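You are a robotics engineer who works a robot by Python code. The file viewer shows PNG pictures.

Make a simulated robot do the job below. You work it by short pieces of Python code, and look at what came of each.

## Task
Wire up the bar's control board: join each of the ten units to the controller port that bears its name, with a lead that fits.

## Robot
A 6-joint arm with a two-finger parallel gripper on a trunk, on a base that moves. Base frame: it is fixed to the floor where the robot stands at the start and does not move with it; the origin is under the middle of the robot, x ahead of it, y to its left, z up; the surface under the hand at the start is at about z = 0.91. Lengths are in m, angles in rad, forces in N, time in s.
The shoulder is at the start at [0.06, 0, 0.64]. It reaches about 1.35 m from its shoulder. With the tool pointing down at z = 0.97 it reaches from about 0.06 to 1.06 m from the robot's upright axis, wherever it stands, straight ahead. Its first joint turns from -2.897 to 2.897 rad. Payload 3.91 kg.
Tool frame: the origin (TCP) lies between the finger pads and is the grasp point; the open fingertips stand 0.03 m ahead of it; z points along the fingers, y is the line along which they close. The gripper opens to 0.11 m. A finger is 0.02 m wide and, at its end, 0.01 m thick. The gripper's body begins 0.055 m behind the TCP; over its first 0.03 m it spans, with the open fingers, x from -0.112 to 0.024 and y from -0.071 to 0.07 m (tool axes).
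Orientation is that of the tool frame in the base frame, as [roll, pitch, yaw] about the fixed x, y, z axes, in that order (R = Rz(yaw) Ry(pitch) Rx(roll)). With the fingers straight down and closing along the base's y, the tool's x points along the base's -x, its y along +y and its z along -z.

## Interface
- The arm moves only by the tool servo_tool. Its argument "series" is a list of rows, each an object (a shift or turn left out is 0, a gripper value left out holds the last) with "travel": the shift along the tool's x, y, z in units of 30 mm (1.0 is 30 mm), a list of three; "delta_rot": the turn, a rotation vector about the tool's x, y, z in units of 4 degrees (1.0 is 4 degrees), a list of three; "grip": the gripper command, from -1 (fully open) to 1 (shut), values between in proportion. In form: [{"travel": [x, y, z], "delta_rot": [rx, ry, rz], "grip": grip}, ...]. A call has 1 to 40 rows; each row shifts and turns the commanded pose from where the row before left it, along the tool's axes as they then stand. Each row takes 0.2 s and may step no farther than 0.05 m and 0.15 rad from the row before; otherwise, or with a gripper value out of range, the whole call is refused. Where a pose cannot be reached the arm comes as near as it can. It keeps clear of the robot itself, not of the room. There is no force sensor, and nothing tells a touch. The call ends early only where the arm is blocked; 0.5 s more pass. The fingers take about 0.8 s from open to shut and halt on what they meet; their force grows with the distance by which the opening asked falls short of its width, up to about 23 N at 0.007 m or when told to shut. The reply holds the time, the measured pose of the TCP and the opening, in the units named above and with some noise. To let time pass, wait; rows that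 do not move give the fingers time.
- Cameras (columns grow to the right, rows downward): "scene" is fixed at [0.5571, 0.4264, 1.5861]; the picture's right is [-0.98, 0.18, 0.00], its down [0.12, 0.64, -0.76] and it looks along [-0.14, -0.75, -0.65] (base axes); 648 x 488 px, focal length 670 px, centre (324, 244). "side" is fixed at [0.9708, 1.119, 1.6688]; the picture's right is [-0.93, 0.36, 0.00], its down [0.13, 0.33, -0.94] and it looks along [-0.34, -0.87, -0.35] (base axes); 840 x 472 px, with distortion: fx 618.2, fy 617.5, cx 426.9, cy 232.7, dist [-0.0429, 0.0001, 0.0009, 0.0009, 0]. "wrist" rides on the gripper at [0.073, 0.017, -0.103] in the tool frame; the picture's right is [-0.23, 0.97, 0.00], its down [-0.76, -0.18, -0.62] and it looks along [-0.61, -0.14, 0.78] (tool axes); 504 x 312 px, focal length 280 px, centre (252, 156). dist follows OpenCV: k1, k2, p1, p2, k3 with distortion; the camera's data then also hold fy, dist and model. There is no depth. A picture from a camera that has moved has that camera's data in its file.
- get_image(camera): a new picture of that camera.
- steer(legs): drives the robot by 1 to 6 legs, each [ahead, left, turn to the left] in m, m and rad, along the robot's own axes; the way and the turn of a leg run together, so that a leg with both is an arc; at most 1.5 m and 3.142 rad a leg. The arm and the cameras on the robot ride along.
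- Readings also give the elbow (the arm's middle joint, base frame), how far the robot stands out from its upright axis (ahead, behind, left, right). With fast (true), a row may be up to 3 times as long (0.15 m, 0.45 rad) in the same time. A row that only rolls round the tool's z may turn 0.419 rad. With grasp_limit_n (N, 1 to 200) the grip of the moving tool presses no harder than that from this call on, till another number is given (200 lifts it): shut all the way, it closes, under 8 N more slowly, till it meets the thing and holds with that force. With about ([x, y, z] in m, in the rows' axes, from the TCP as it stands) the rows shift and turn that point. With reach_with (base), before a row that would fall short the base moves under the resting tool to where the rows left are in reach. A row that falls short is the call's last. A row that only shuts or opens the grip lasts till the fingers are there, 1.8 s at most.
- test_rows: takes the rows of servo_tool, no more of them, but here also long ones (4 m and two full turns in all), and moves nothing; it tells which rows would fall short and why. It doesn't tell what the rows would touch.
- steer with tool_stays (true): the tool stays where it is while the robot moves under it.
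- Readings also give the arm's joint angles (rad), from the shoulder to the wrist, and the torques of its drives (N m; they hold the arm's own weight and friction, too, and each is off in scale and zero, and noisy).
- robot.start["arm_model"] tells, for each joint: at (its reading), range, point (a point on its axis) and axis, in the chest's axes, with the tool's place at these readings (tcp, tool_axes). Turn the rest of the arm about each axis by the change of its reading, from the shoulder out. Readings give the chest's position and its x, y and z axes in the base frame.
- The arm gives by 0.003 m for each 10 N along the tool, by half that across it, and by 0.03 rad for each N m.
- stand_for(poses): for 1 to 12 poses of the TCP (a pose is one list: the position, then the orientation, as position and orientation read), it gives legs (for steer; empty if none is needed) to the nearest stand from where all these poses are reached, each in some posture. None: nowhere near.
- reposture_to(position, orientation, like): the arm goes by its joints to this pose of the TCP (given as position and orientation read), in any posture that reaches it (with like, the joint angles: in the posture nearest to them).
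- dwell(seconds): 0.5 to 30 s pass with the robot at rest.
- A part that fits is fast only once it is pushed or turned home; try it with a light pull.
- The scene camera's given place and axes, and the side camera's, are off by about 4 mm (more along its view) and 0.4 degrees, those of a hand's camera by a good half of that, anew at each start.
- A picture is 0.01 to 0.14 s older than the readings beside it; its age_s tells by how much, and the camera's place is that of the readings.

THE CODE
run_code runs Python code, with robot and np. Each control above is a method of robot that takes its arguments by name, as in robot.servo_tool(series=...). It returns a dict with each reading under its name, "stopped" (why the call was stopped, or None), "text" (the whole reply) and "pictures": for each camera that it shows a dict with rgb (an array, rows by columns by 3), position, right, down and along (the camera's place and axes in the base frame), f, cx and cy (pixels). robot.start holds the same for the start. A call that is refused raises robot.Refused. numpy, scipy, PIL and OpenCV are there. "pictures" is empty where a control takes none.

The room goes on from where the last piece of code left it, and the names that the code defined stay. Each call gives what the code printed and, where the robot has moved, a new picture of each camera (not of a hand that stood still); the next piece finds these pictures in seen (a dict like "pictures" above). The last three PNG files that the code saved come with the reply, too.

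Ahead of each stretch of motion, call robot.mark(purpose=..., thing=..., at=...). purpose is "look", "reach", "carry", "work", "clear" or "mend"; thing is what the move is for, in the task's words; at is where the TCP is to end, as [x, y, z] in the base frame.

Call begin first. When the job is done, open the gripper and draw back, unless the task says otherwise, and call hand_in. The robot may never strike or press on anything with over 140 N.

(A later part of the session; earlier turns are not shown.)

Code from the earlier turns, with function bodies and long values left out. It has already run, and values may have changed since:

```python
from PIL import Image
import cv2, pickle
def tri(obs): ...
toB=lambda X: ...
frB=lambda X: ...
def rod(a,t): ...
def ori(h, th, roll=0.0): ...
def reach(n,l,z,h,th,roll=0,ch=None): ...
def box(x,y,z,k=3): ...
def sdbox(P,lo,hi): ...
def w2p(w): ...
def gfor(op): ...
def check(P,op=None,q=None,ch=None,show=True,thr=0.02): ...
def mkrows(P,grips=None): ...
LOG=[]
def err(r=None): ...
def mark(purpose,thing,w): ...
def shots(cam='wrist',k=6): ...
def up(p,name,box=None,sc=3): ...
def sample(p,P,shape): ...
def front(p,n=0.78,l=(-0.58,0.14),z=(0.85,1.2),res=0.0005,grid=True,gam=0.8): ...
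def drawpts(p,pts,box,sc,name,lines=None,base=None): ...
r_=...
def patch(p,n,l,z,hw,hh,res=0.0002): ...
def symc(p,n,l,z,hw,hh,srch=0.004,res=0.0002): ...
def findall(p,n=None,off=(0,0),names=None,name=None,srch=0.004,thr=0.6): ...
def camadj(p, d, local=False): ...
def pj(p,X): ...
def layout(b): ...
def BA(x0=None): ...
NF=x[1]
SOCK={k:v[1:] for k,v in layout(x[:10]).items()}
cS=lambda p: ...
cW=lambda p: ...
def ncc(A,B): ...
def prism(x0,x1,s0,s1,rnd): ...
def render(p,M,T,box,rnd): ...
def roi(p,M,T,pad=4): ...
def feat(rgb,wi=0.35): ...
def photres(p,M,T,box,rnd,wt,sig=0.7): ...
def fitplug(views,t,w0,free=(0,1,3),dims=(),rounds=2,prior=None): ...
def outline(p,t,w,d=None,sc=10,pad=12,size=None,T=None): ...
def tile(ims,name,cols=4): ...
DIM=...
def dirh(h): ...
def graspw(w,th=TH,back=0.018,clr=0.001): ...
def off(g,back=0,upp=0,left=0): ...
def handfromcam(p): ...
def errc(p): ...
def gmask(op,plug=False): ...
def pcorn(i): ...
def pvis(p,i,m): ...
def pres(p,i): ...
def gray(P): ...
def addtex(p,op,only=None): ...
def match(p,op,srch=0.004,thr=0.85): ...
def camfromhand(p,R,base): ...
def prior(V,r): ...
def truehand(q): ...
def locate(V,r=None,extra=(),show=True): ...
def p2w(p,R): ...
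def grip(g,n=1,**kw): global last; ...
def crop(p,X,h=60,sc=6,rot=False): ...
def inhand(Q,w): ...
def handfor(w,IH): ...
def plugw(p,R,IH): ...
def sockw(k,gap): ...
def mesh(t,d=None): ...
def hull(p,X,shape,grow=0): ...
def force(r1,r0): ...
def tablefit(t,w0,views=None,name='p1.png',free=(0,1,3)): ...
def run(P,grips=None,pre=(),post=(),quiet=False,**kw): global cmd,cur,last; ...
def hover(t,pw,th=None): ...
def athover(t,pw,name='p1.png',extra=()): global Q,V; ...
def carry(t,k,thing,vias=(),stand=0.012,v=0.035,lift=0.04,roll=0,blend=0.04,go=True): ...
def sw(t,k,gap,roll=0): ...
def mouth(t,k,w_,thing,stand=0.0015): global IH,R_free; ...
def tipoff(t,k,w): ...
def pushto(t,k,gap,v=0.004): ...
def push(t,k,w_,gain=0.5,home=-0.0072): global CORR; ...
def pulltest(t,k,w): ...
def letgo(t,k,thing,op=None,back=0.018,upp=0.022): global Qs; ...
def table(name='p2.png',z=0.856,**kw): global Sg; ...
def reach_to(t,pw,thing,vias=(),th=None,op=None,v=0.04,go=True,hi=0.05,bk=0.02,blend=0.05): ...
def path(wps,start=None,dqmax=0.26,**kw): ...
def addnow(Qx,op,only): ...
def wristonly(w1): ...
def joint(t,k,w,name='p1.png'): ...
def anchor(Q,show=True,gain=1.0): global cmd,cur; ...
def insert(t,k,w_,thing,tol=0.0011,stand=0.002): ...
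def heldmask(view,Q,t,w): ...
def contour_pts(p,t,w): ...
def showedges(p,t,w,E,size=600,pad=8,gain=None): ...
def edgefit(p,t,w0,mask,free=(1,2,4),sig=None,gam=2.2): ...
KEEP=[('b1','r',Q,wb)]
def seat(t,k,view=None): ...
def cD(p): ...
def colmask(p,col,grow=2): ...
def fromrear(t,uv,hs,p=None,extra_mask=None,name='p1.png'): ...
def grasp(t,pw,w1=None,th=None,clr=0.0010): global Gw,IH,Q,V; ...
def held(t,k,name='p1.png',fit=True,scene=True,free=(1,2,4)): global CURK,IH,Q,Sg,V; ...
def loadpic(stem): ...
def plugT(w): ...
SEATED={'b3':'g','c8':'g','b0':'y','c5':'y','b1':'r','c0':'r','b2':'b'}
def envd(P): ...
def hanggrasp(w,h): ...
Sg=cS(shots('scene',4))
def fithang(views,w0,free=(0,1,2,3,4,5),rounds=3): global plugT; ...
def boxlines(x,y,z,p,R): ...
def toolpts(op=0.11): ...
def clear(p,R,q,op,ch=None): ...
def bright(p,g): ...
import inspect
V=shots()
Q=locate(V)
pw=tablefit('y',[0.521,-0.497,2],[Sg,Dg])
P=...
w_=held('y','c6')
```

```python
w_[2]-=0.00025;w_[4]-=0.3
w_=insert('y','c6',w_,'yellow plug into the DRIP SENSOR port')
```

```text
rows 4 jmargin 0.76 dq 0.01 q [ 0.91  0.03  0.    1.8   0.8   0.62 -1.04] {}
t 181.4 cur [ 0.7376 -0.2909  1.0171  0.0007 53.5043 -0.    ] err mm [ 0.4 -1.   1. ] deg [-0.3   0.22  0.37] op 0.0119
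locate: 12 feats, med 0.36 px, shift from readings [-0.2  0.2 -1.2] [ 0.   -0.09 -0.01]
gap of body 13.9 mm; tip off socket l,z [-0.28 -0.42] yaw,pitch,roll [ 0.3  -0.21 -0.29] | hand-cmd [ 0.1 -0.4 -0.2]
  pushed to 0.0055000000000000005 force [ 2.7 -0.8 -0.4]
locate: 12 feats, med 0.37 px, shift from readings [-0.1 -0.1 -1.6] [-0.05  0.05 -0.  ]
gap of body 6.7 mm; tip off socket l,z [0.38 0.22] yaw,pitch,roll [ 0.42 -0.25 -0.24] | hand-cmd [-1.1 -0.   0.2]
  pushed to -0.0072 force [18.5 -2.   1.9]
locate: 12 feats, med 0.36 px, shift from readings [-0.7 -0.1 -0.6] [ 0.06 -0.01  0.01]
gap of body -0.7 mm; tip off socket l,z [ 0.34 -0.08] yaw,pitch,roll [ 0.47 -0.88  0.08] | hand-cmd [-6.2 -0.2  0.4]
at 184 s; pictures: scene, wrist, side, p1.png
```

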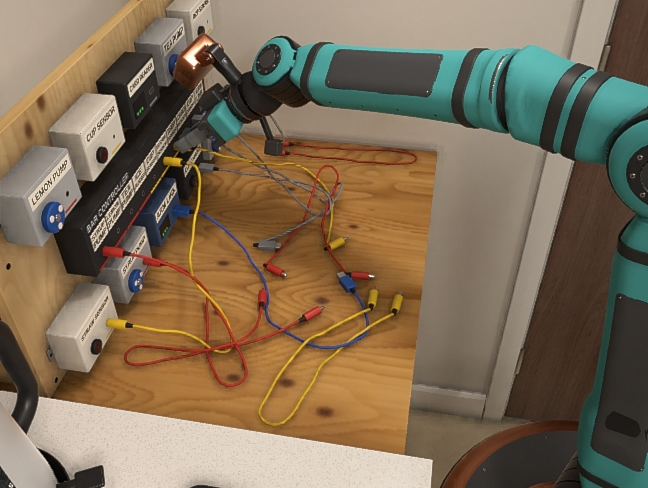

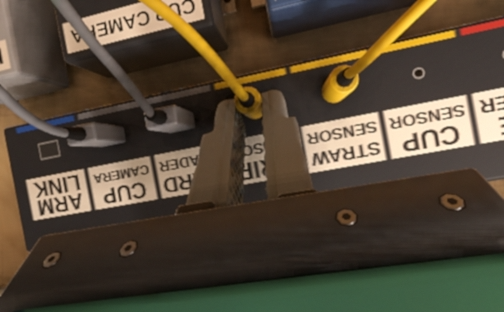

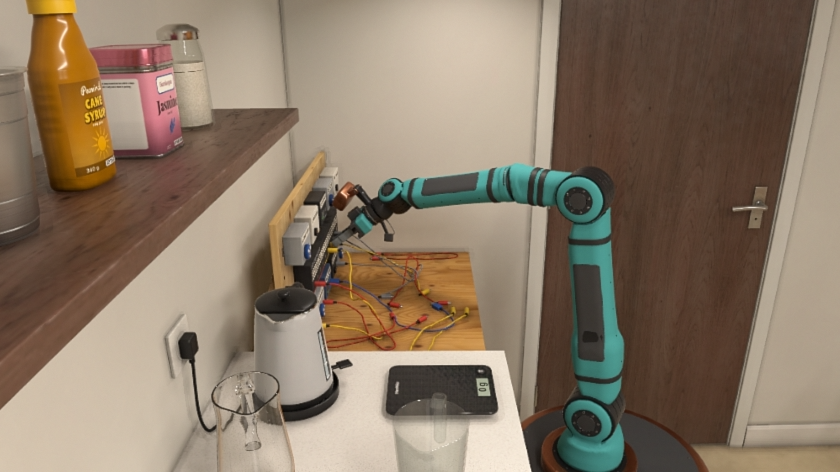

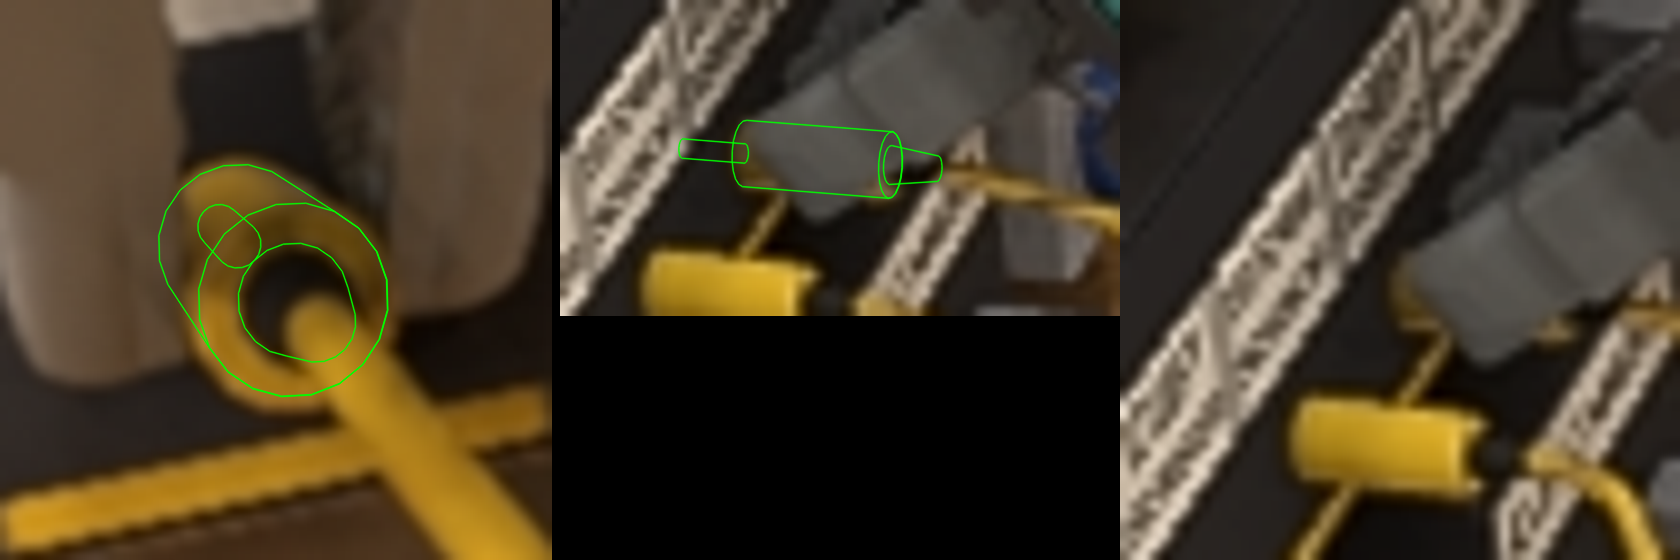

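```python
if pulltest('y','c6',w_):
    letgo('y','c6','yellow plug in the DRIP SENSOR port',op=DIM['r']['W']+0.010);SEATED['c6']='y';CURK=None
table()
Dg=cD(shots('side',4))
tile([crop(Sg,frB([0.58,-0.36,0.88]),100,4),crop(Dg,frB([0.58,-0.36,0.88]),80,5)],'p3.png',2)
```

```text
pull: force [-2.2  1.  -1.9]
locate: 12 feats, med 0.34 px, shift from readings [-0.3 -0.2  0.2] [0.   0.   0.01]
gap of body -0.8 mm; tip off socket l,z [ 0.34 -0.07] yaw,pitch,roll [ 0.3   0.   -0.04] | hand-cmd [ 1.6  0.1 -0.1]
  came out by -0.12 mm
locate: 14 feats, med 0.39 px, shift from readings [ 0.1 -0.4 -1. ] [-0.26 -0.04 -0.01]
seated plug off [0.   0.29 0.59 0.34 2.16 0.  ] cost 4.01
at 187 s; pictures: scene, wrist, side, p1.png, p2.png, p3.png
```

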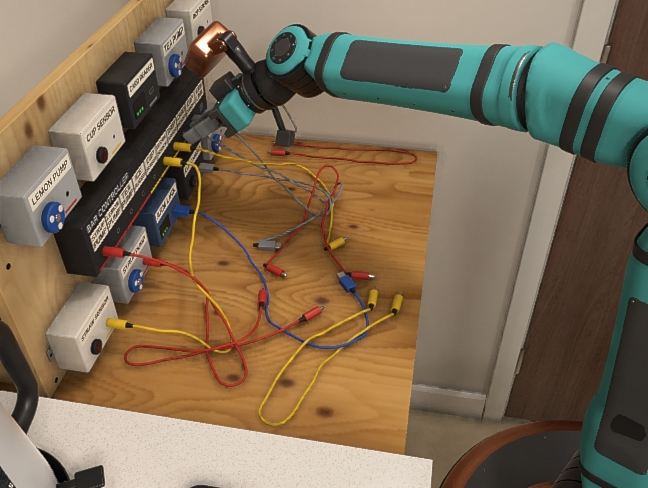

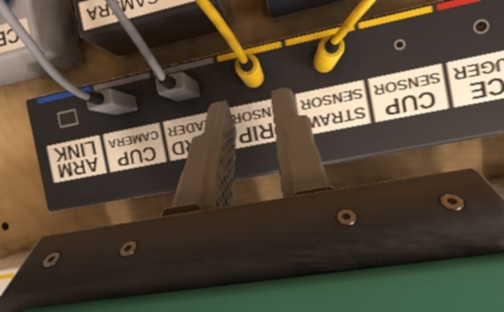

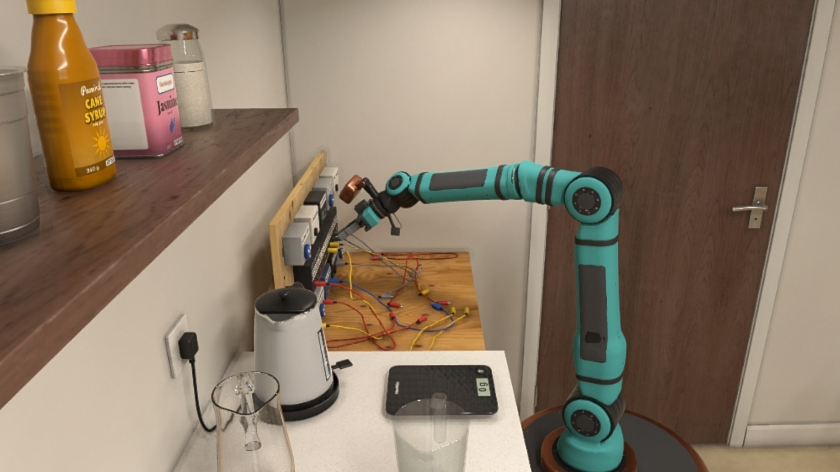

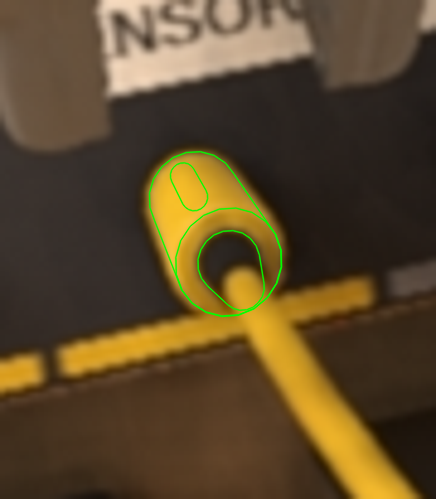

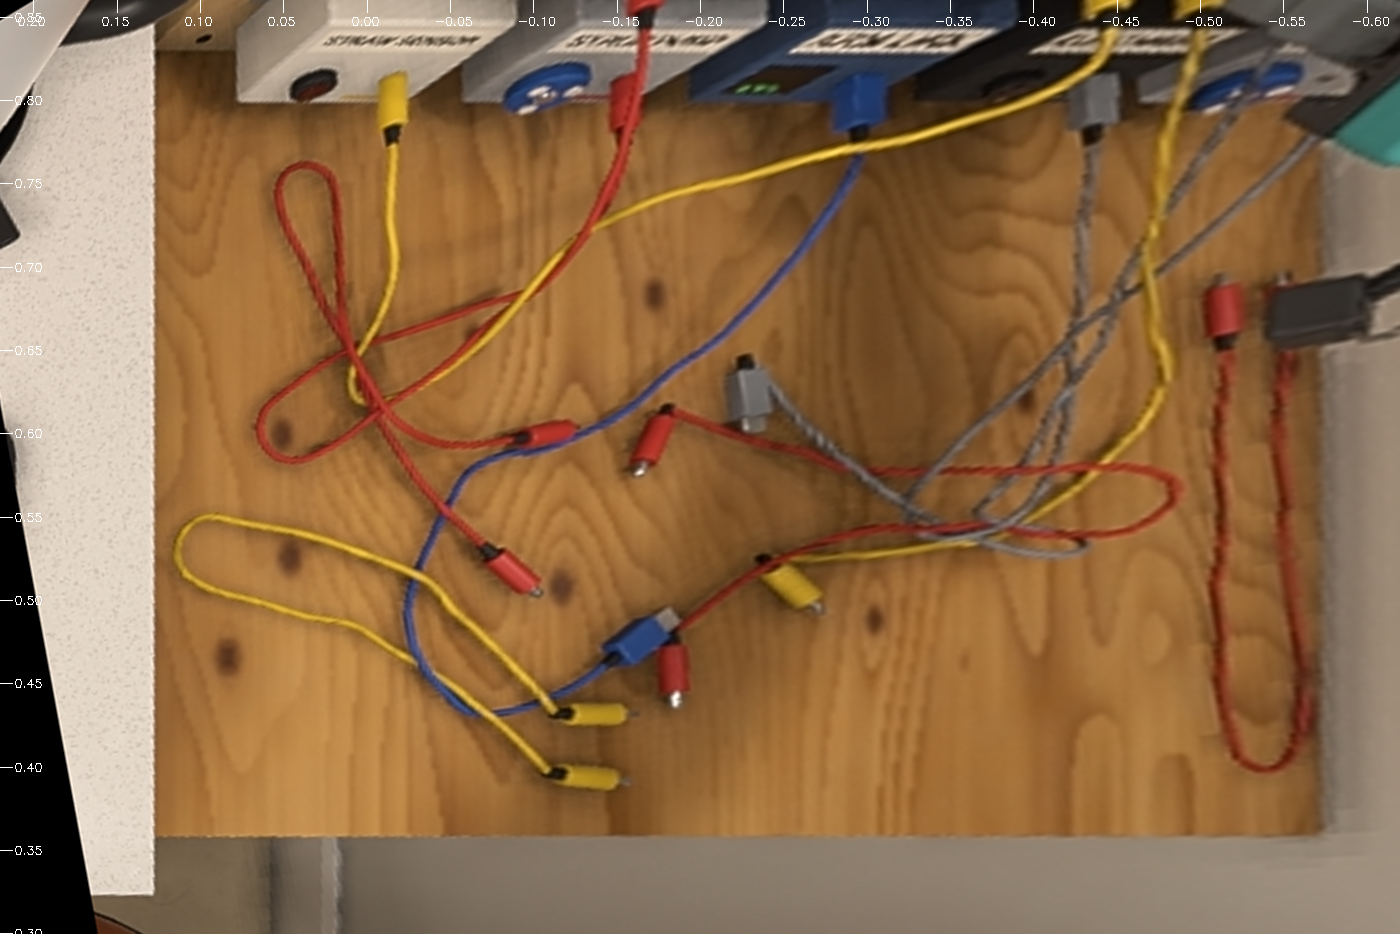

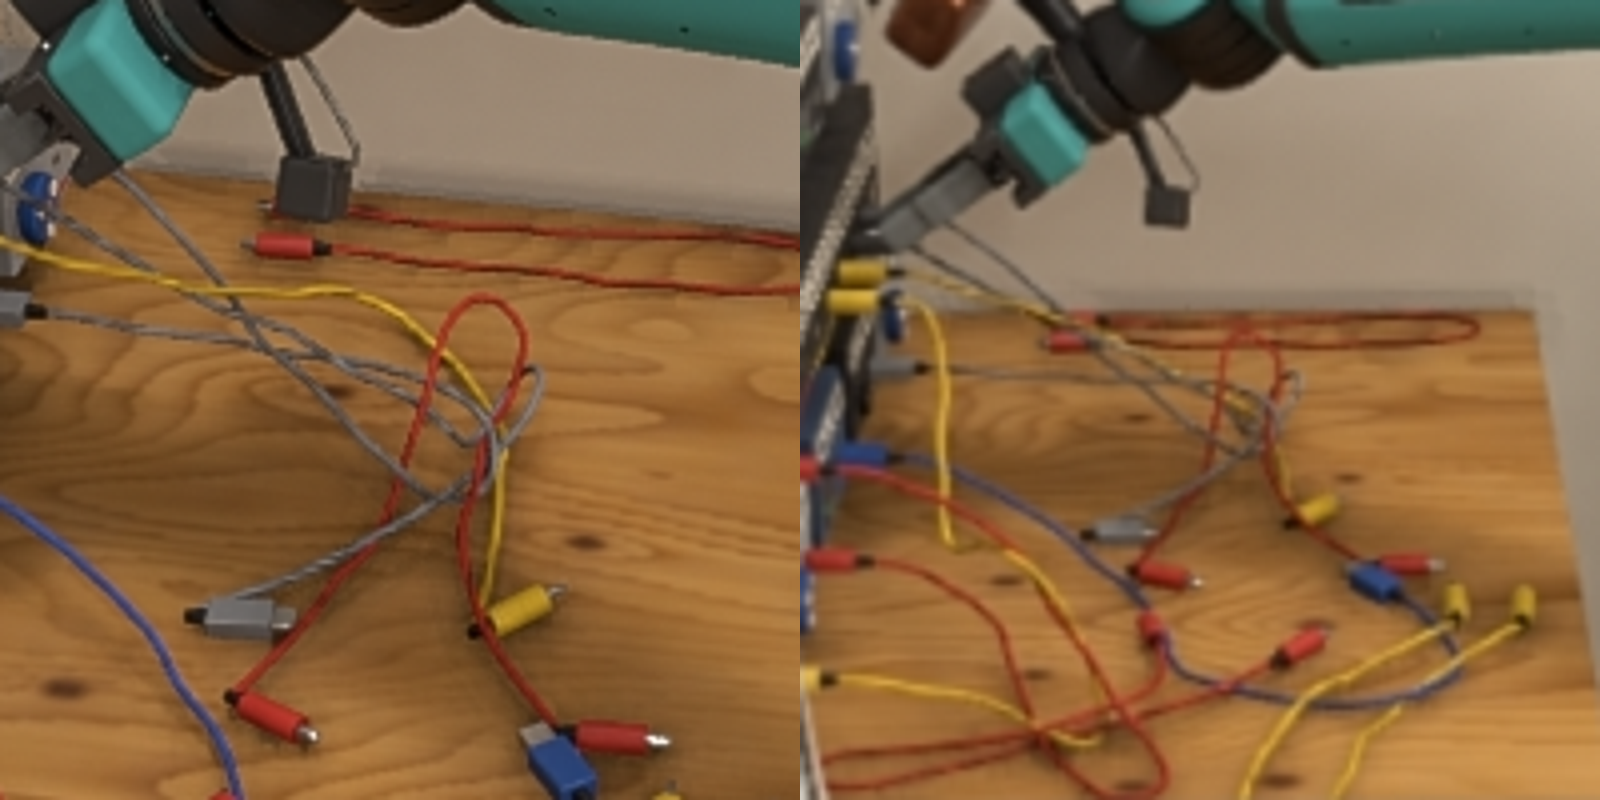

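```python
pw=tablefit('r',[0.687,-0.512,2],[Sg,Dg])
def cuv(p,X,h,sc,xy):
    uv=pj(p,frB(X))[0].round();return np.array([uv[0]-h+xy[0]/sc-0.5,uv[1]-h+xy[1]/sc-0.5])
X0=[0.58,-0.36,0.88]
for nm,a,b_ in [('B apex',(483,296),(1248-800,330)),('I kink',(535,367),(1296-800,372))]:
    try:
        r1_=rayc(Sg,cuv(Sg,X0,100,4,a)) if 'rayc' in globals() else None
        X,e=tri([(Sg,cuv(Sg,X0,100,4,a)),(Dg,cuv(Dg,X0,80,5,b_))]);print(nm,toB(X),e)
    except Exception as ex: print(ex)
pw0=pw.copy();pw0[3]=0.5
P=reach_to('r',pw0,'',vias=[[0.66,-0.38,1.045,0,53,0],[0.615,-0.50,0.99,0,53,0]],op=0.022,go=False)
```

```text
plug r [ 0.6872 -0.5117  0.8563  2.4725  0.      0.    ] cost 2.02
B apex [ 0.553  -0.4123  0.9059] [array([0.2, 0.2]), array([-0.1, -0.1])]
I kink [ 0.5232 -0.3832  0.8897] [array([0.6, 0.4]), array([-0.3, -0.2])]
rows 11 jmargin 0.76 dq 0.08 q [ 1.27  0.2   0.    1.81  1.1   0.79 -1.59] {('fing', 'plugc6'): (0.0173, 0), ('body', 'wall'): (0.014, 9), ('brown', 'wall'): (0.0112, 9)}
at 187 s; pictures: p1.png
```

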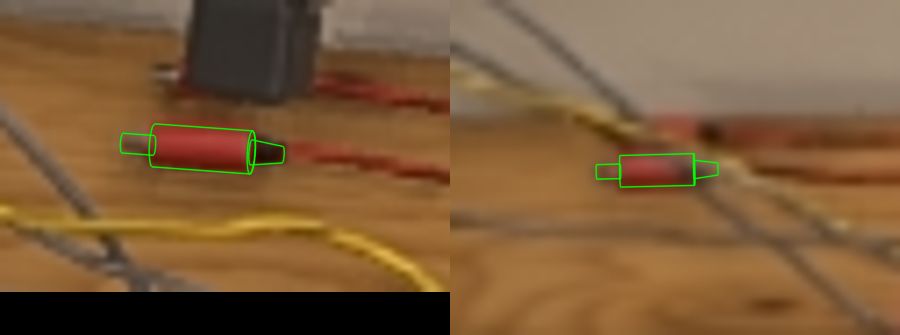

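```python
reach_to('r',pw0,'red plug for the ICE AUGER unit',vias=[[0.66,-0.38,1.045,0,53,0],[0.615,-0.50,0.99,0,53,0]],op=0.022)
w1=athover('r',pw)
Image.fromarray(V['rgb'][::-1,::-1]).resize((1260,780),Image.BICUBIC).save('p3.png')
```

```text
rows 11 jmargin 0.76 dq 0.08 q [ 1.27  0.2   0.    1.81  1.1   0.79 -1.59] {('fing', 'plugc6'): (0.0173, 0), ('body', 'wall'): (0.014, 9), ('brown', 'wall'): (0.0112, 9)}
t 189.8 cur [ 0.643  -0.5121  0.8952  0.5    53.5     0.    ] err mm [ 0.3 -1.6  1.5] deg [-0.02 -0.07  0.36] op 0.0214
locate: 8 feats, med 0.12 px, shift from readings [-0.4 -0.4 -0.5] [0.01 0.02 0.06]
wrist fit: along 0.9 left 0.4 mm, heading 4.0 (1.5) cost 1.68 | hand-cmd [ 0.5 -1.1  0.9]
at 190 s; pictures: scene, wrist, side, p1.png, p3.png
```

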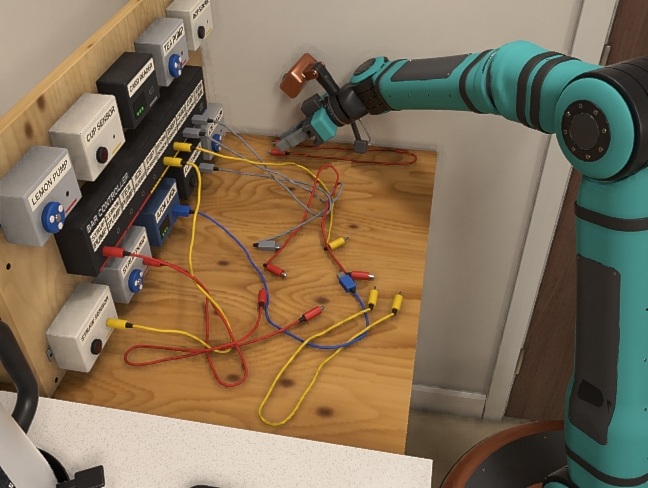

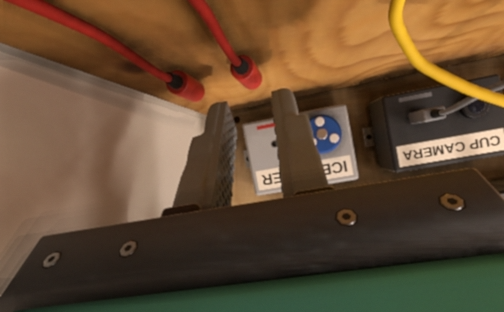

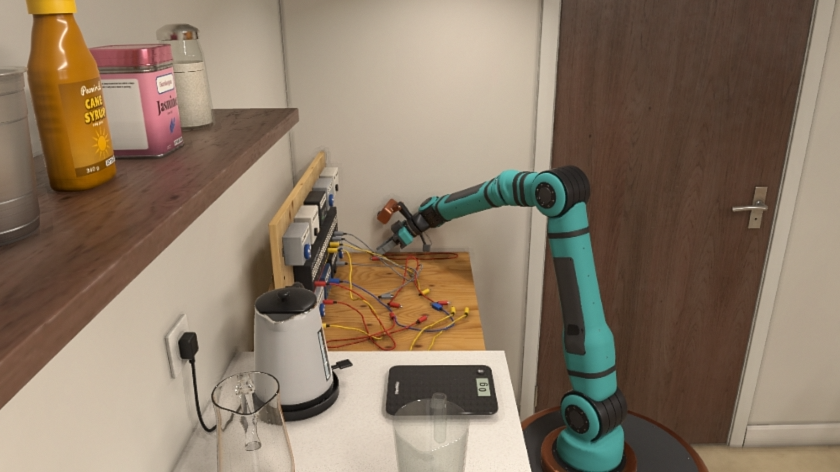

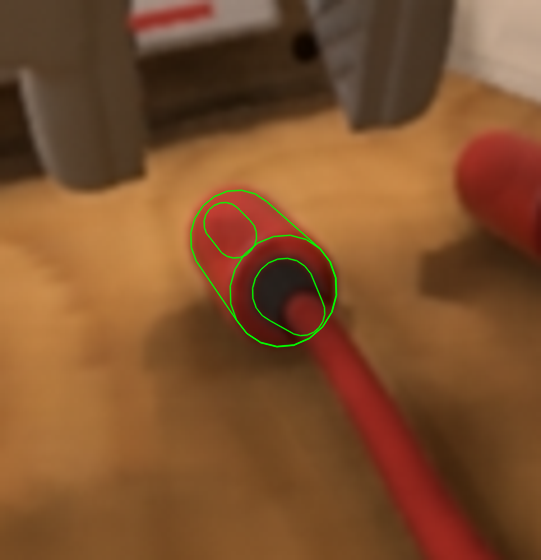

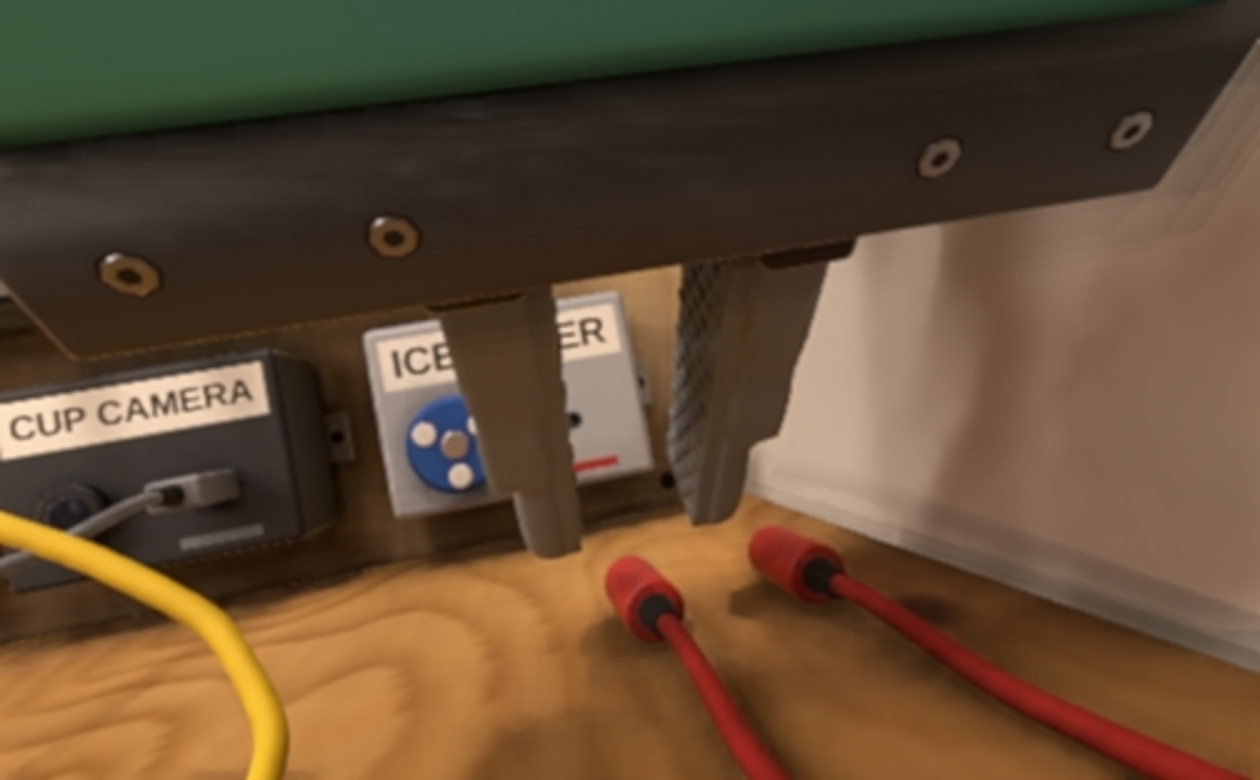

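```python
pw0=np.array([0.6872,-0.5123,pw[2],1.0,0,0])
grasp('r',pw0)
carry('r','b4','red plug for the ICE AUGER unit',lift=0.025,v=0.03,blend=0.025)
w_=held('r','b4')
Image.fromarray(V['rgb'][::-1,::-1]).resize((1260,780),Image.BICUBIC).save('p3.png')
```

```text
rows 4 jmargin 0.75 dq 0.01 q [ 1.26  0.23  0.    1.81  1.12  0.78 -1.63] {}
t 191.5 cur [ 0.651  -0.5129  0.8772  1.     53.5     0.    ] err mm [-0.2 -1.1 -0.3] deg [ 0.09  0.1  -0.17] op 0.0118
locate: 2 feats, med 0.08 px, shift from readings [0.5 0.  0. ] [-0.   -0.02  0.03]
in hand [-0.0057  0.0006  0.0408] opening 0.0118
rows 6 jmargin 0.76 dq 0.06 q [ 1.17  0.28  0.    1.66  1.02  0.74 -1.43] {('fing', 'table'): (0.0106, 0), ('brown', 'wall'): (0.0101, 0)}
t 193.4 cur [ 0.7308 -0.5095  0.9169  0.     53.2     0.    ] err mm [-0.6 -0.3 -0.7] deg [0.05 0.2  0.04] op 0.0118
locate: 3 feats, med 0.11 px, shift from readings [ 1.3 -0.3 -0.2] [ 0.01 -0.05  0.1 ]
shading fit [ 0.   -0.09  0.34  0.    0.76  0.  ] cost 1.74
edge fit    [ 0.   -0.06 -0.55  0.   -0.6   0.  ] {'front': 1, 'rear': 6, 'rel': 15} 0.23
edge fit    [0.   0.12 0.43 0.   1.14 0.  ] {'front': 8, 'rear': 5, 'rel': 15} 0.44
gap of body 20.8 mm; tip off socket l,z [-0.3 -0.8] yaw,pitch,roll [0.   0.63 0.16] | hand-cmd [ 0.3 -0.3 -1.1]
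at 193 s; pictures: scene, wrist, side, p1.png, p3.png
```

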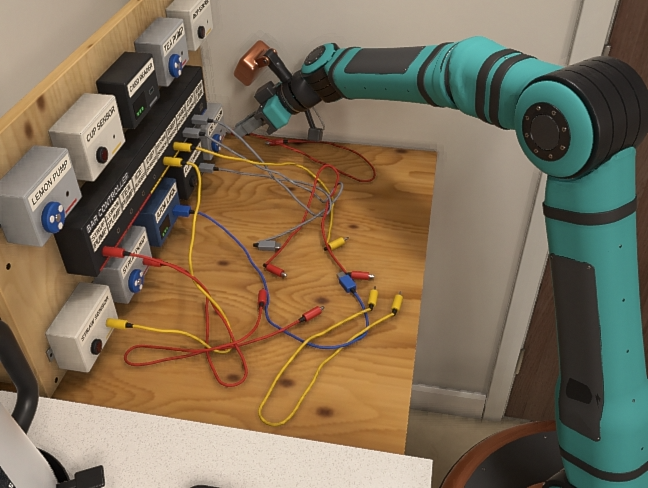

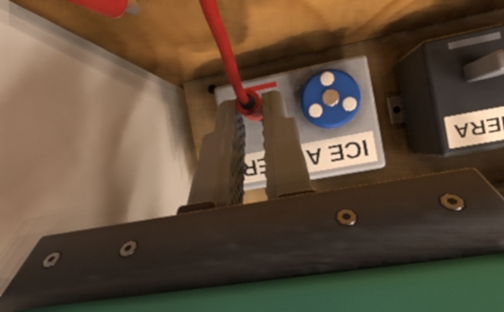

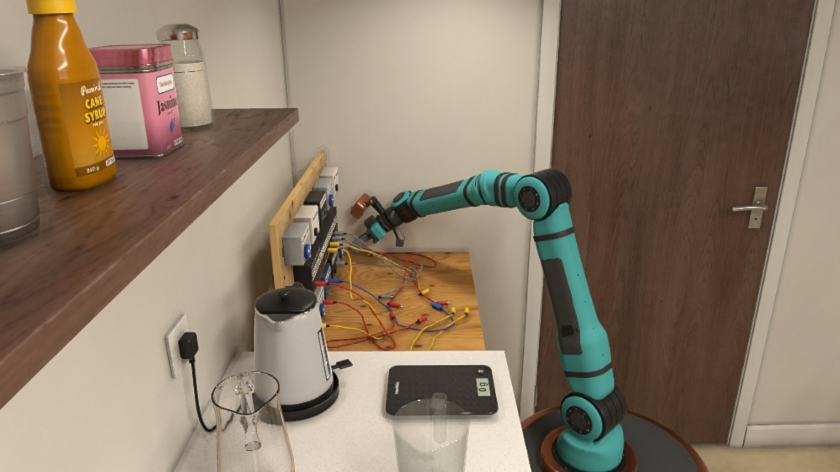

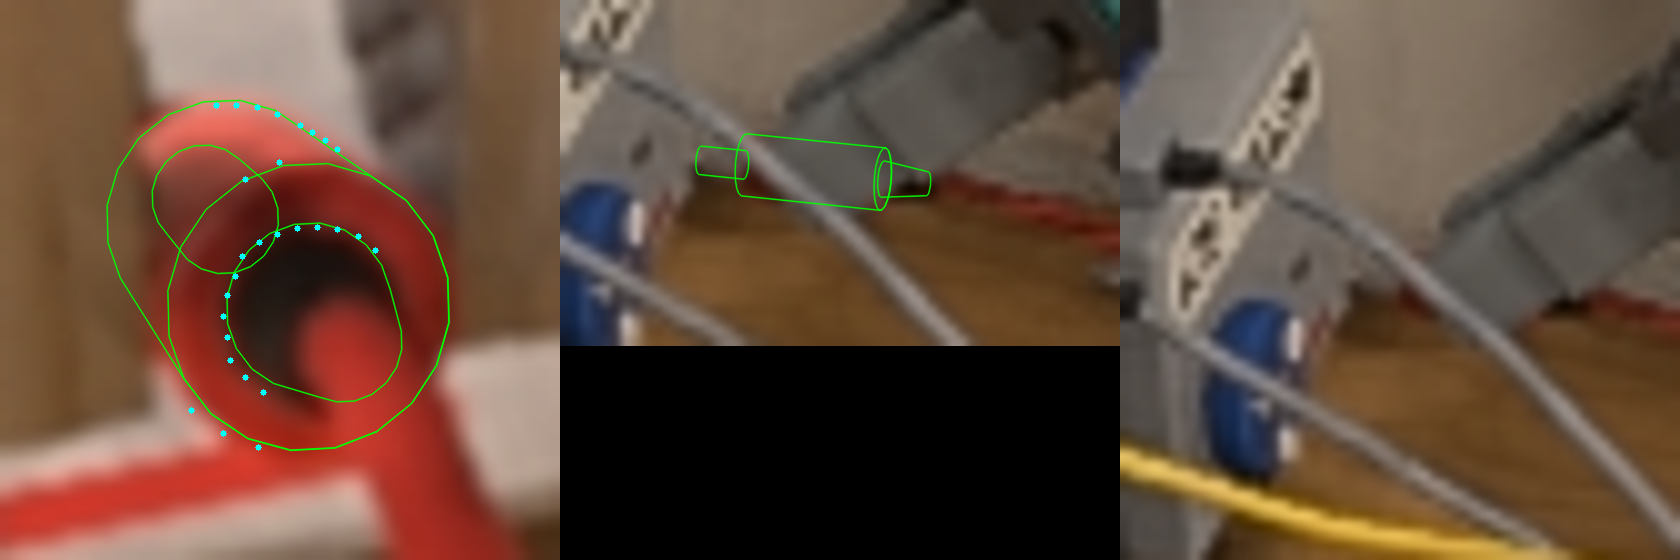

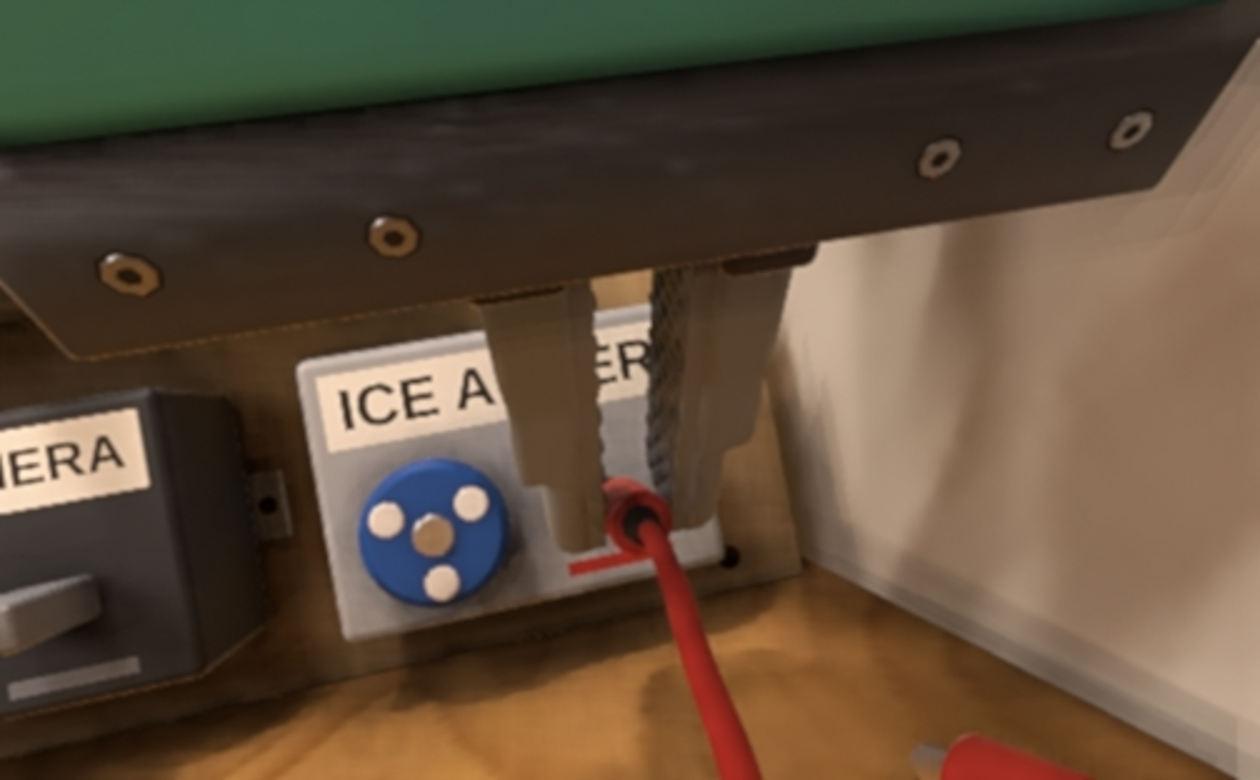

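```python
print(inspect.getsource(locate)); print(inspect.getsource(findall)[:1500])
print([ (o[0] if isinstance(o[0],str) else np.round(toB(o[0]),3)) for o in Q['obs']] if len(Q['obs']) else None)
r_=LOG[-3][1];print(LOG[-3][0]);Vh=dict(r_['pictures']['wrist']);Vh['all']=[Vh];Vh['rd']=[r_];Vh['cur']=LOG[-3][0]
Qh=locate(Vh)
def sockview(Qx,k,h=22,sc=16):
    X=frB([NF,*SOCK[k]]);uv=pj(Qx,X)[0];u0,v0=uv.round().astype(int)
    im=cv2.resize(Qx['rgb'][v0-h:v0+h,u0-h:u0+h],None,fx=sc,fy=sc,interpolation=cv2.INTER_CUBIC)
    for r in (0.003,):
        pts=pj(Qx,frB(np.array([[NF,SOCK[k][0]+r*np.cos(a),SOCK[k][1]+r*np.sin(a)] for a in np.linspace(0,6.3,40)])))
        cv2.polylines(im,[((pts-[u0-h,v0-h]+0.5)*sc).astype('i4')],True,(0,255,0),1)
    return im[::-1,::-1]
tile([sockview(Qh,'b4')],'p2.png')
```

```text
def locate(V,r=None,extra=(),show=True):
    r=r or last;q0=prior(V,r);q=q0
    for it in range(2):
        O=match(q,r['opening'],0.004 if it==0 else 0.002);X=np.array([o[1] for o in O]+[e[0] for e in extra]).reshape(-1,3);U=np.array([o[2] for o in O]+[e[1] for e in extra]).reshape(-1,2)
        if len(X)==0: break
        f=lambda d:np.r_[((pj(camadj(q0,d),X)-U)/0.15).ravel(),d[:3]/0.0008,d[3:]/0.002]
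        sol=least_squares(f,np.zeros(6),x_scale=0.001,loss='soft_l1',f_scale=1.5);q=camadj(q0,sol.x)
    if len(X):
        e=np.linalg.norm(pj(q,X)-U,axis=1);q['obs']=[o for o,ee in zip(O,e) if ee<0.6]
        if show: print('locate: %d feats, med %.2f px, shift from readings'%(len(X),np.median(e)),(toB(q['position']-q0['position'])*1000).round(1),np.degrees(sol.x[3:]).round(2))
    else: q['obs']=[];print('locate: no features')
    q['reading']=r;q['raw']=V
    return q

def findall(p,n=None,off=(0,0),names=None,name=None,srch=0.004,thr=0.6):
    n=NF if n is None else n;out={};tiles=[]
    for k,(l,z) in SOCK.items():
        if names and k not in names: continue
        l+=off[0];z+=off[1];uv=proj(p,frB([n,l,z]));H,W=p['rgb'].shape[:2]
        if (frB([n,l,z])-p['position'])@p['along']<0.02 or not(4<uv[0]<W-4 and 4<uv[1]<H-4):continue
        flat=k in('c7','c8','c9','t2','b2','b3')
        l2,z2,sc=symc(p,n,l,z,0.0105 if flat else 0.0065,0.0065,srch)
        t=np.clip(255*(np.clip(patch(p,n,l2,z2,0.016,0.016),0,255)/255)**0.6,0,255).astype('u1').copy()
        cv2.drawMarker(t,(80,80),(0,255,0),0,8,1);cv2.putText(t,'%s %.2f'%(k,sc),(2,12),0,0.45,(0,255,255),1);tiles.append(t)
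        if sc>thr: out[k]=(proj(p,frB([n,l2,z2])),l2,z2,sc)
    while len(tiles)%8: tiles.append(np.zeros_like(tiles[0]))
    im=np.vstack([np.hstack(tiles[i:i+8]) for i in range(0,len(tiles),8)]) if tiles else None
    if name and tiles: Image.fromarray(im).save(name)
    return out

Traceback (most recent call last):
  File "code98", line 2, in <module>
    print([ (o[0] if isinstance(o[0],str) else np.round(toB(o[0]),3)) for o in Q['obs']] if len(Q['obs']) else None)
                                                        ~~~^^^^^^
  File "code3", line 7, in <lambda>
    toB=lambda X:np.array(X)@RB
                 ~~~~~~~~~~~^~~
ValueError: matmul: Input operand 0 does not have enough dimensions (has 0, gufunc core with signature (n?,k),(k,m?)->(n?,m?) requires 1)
at 193 s; pictures: none, as the robot has not moved
```

```python
print([np.round(toB(o[1]),3) for o in Q['obs']]);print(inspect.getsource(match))
r_=LOG[-3][1];print(LOG[-3][0]);Vh=dict(r_['pictures']['wrist']);Vh['all']=[dict(Vh)];Vh['rd']=[r_];Vh['cur']=LOG[-3][0]
Qh=locate(Vh,r_)
def sockview(Qx,k,h=22,sc=16):
    X=frB([NF,*SOCK[k]]);uv=pj(Qx,X)[0];u0,v0=uv.round().astype(int)
    im=cv2.resize(Qx['rgb'][v0-h:v0+h,u0-h:u0+h],None,fx=sc,fy=sc,interpolation=cv2.INTER_CUBIC)
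    for r in (0.0045,):
        pts=pj(Qx,frB(np.array([[NF,SOCK[k][0]+r*np.cos(a),SOCK[k][1]+r*np.sin(a)] for a in np.linspace(0,6.3,40)])))
        cv2.polylines(im,[((pts-[u0-h,v0-h]+0.5)*sc).astype('i4')],True,(0,255,0),1)
    return im[::-1,::-1]
tile([sockview(Qh,'b4')],'p2.png')
```

```text
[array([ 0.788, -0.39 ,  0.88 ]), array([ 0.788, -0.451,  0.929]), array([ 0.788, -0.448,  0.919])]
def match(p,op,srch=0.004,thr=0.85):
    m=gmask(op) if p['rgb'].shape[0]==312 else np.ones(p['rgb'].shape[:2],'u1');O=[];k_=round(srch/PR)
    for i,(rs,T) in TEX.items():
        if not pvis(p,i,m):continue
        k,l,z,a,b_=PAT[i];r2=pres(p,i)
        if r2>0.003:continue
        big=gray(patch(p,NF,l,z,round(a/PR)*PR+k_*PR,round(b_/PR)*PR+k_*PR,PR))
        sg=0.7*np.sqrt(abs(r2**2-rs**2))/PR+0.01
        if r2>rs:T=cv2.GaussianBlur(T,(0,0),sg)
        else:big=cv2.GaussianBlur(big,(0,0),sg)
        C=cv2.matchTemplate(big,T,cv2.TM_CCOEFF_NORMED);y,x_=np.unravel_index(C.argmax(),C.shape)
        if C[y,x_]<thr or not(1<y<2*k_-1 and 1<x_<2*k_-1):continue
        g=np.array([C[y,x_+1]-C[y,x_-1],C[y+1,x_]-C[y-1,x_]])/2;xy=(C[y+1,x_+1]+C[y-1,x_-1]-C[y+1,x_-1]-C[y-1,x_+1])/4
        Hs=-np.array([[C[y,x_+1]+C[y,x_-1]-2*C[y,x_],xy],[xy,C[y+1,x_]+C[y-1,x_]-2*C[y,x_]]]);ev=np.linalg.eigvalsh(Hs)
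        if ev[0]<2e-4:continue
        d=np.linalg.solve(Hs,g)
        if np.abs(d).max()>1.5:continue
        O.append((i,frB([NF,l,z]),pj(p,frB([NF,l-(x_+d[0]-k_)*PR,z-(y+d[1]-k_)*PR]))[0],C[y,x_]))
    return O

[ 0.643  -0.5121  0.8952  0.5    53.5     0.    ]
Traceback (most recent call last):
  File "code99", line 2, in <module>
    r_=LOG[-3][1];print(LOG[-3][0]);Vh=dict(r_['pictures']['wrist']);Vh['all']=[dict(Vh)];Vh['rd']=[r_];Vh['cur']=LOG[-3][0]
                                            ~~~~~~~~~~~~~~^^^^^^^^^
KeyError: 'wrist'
at 193 s; pictures: none, as the robot has not moved
```

```python
print([(k,t) for k,t,_,_ in KEEP])
def fp(Qx,k,a=0.05,b_=0.045):
    im=patch(Qx,NF,SOCK[k][0]+0.02,SOCK[k][1]+0.005,a+0.02,b_,0.0002);im=np.clip(im,0,255).astype('u1').copy()
    H,W=im.shape[:2]
    for dl in(-0.01,0,0.01,0.04,0.06):
        x=int(round(W/2-(dl-0.02)/0.0002));cv2.line(im,(x,0),(x,H),(0,255,0),1)
    for dz in(-0.02,0,0.02,0.04):
        y=int(round(H/2-(dz-0.005)/0.0002));cv2.line(im,(0,y),(W,y),(0,255,0),1)
    return im
Qb1=[q for k,t,q,_ in KEEP if k=='b1']
tile([fp(Q,'b4')]+[fp(q,'b1') for q in Qb1[:1]],'p2.png',2)
```

```text
[('b1', 'r'), ('b1 seated', 'r'), ('c0', 'r'), ('b2', 'b'), ('c7', 'g'), ('c6', 'y'), ('b4', 'r')]
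at 193 s; pictures: p2.png
```

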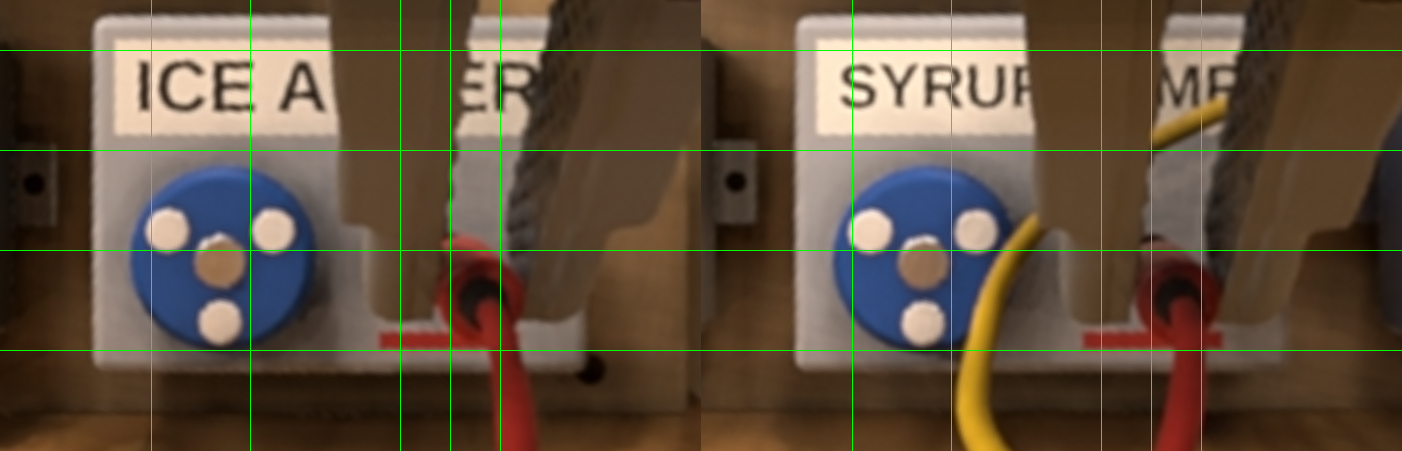

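```python
SOCK['b4']=(SOCK['b4'][0]+0.0003,SOCK['b4'][1])
w_[2]-=0.0002;w_[4]-=0.3
w_=insert('r','b4',w_,'red plug into the ICE AUGER unit')
Image.fromarray(V['rgb'][::-1,::-1]).resize((1260,780),Image.BICUBIC).save('p3.png')
```

```text
rows 4 jmargin 0.91 dq 0.01 q [ 1.16  0.29  0.    1.64  0.99  0.74 -1.4 ] {}
t 194.4 cur [ 0.7409 -0.5091  0.9171 -0.0013 52.7417 -0.    ] err mm [-0.6 -0.8  1. ] deg [-0.37  0.09 -0.  ] op 0.0118
locate: 3 feats, med 0.09 px, shift from readings [ 0.9  0.5 -1. ] [ 0.04 -0.01  0.06]
gap of body 10.8 mm; tip off socket l,z [-0.17 -0.11] yaw,pitch,roll [ 0.07 -0.12 -0.27] | hand-cmd [ 0.2 -0.1 -0. ]
  pushed to 0.0024999999999999996 force [ 5.9 -0.7  0.8]
locate: 3 feats, med 0.11 px, shift from readings [ 0.8  0.6 -0.5] [0.03 0.   0.11]
gap of body 4.6 mm; tip off socket l,z [-0.04  0.12] yaw,pitch,roll [ 0.11 -0.43 -0.42] | hand-cmd [-1.9 -0.1  0.4]
  pushed to -0.0072 force [16.8 -2.5  0.7]
locate: 4 feats, med 0.26 px, shift from readings [ 0.  -0.3 -1.1] [ 0.01 -0.07  0.04]
gap of body -1.1 mm; tip off socket l,z [-0.26  0.05] yaw,pitch,roll [ 0.17 -0.68 -0.3 ] | hand-cmd [-5.9 -0.4  0.5]
at 197 s; pictures: scene, wrist, side, p1.png, p3.png
```

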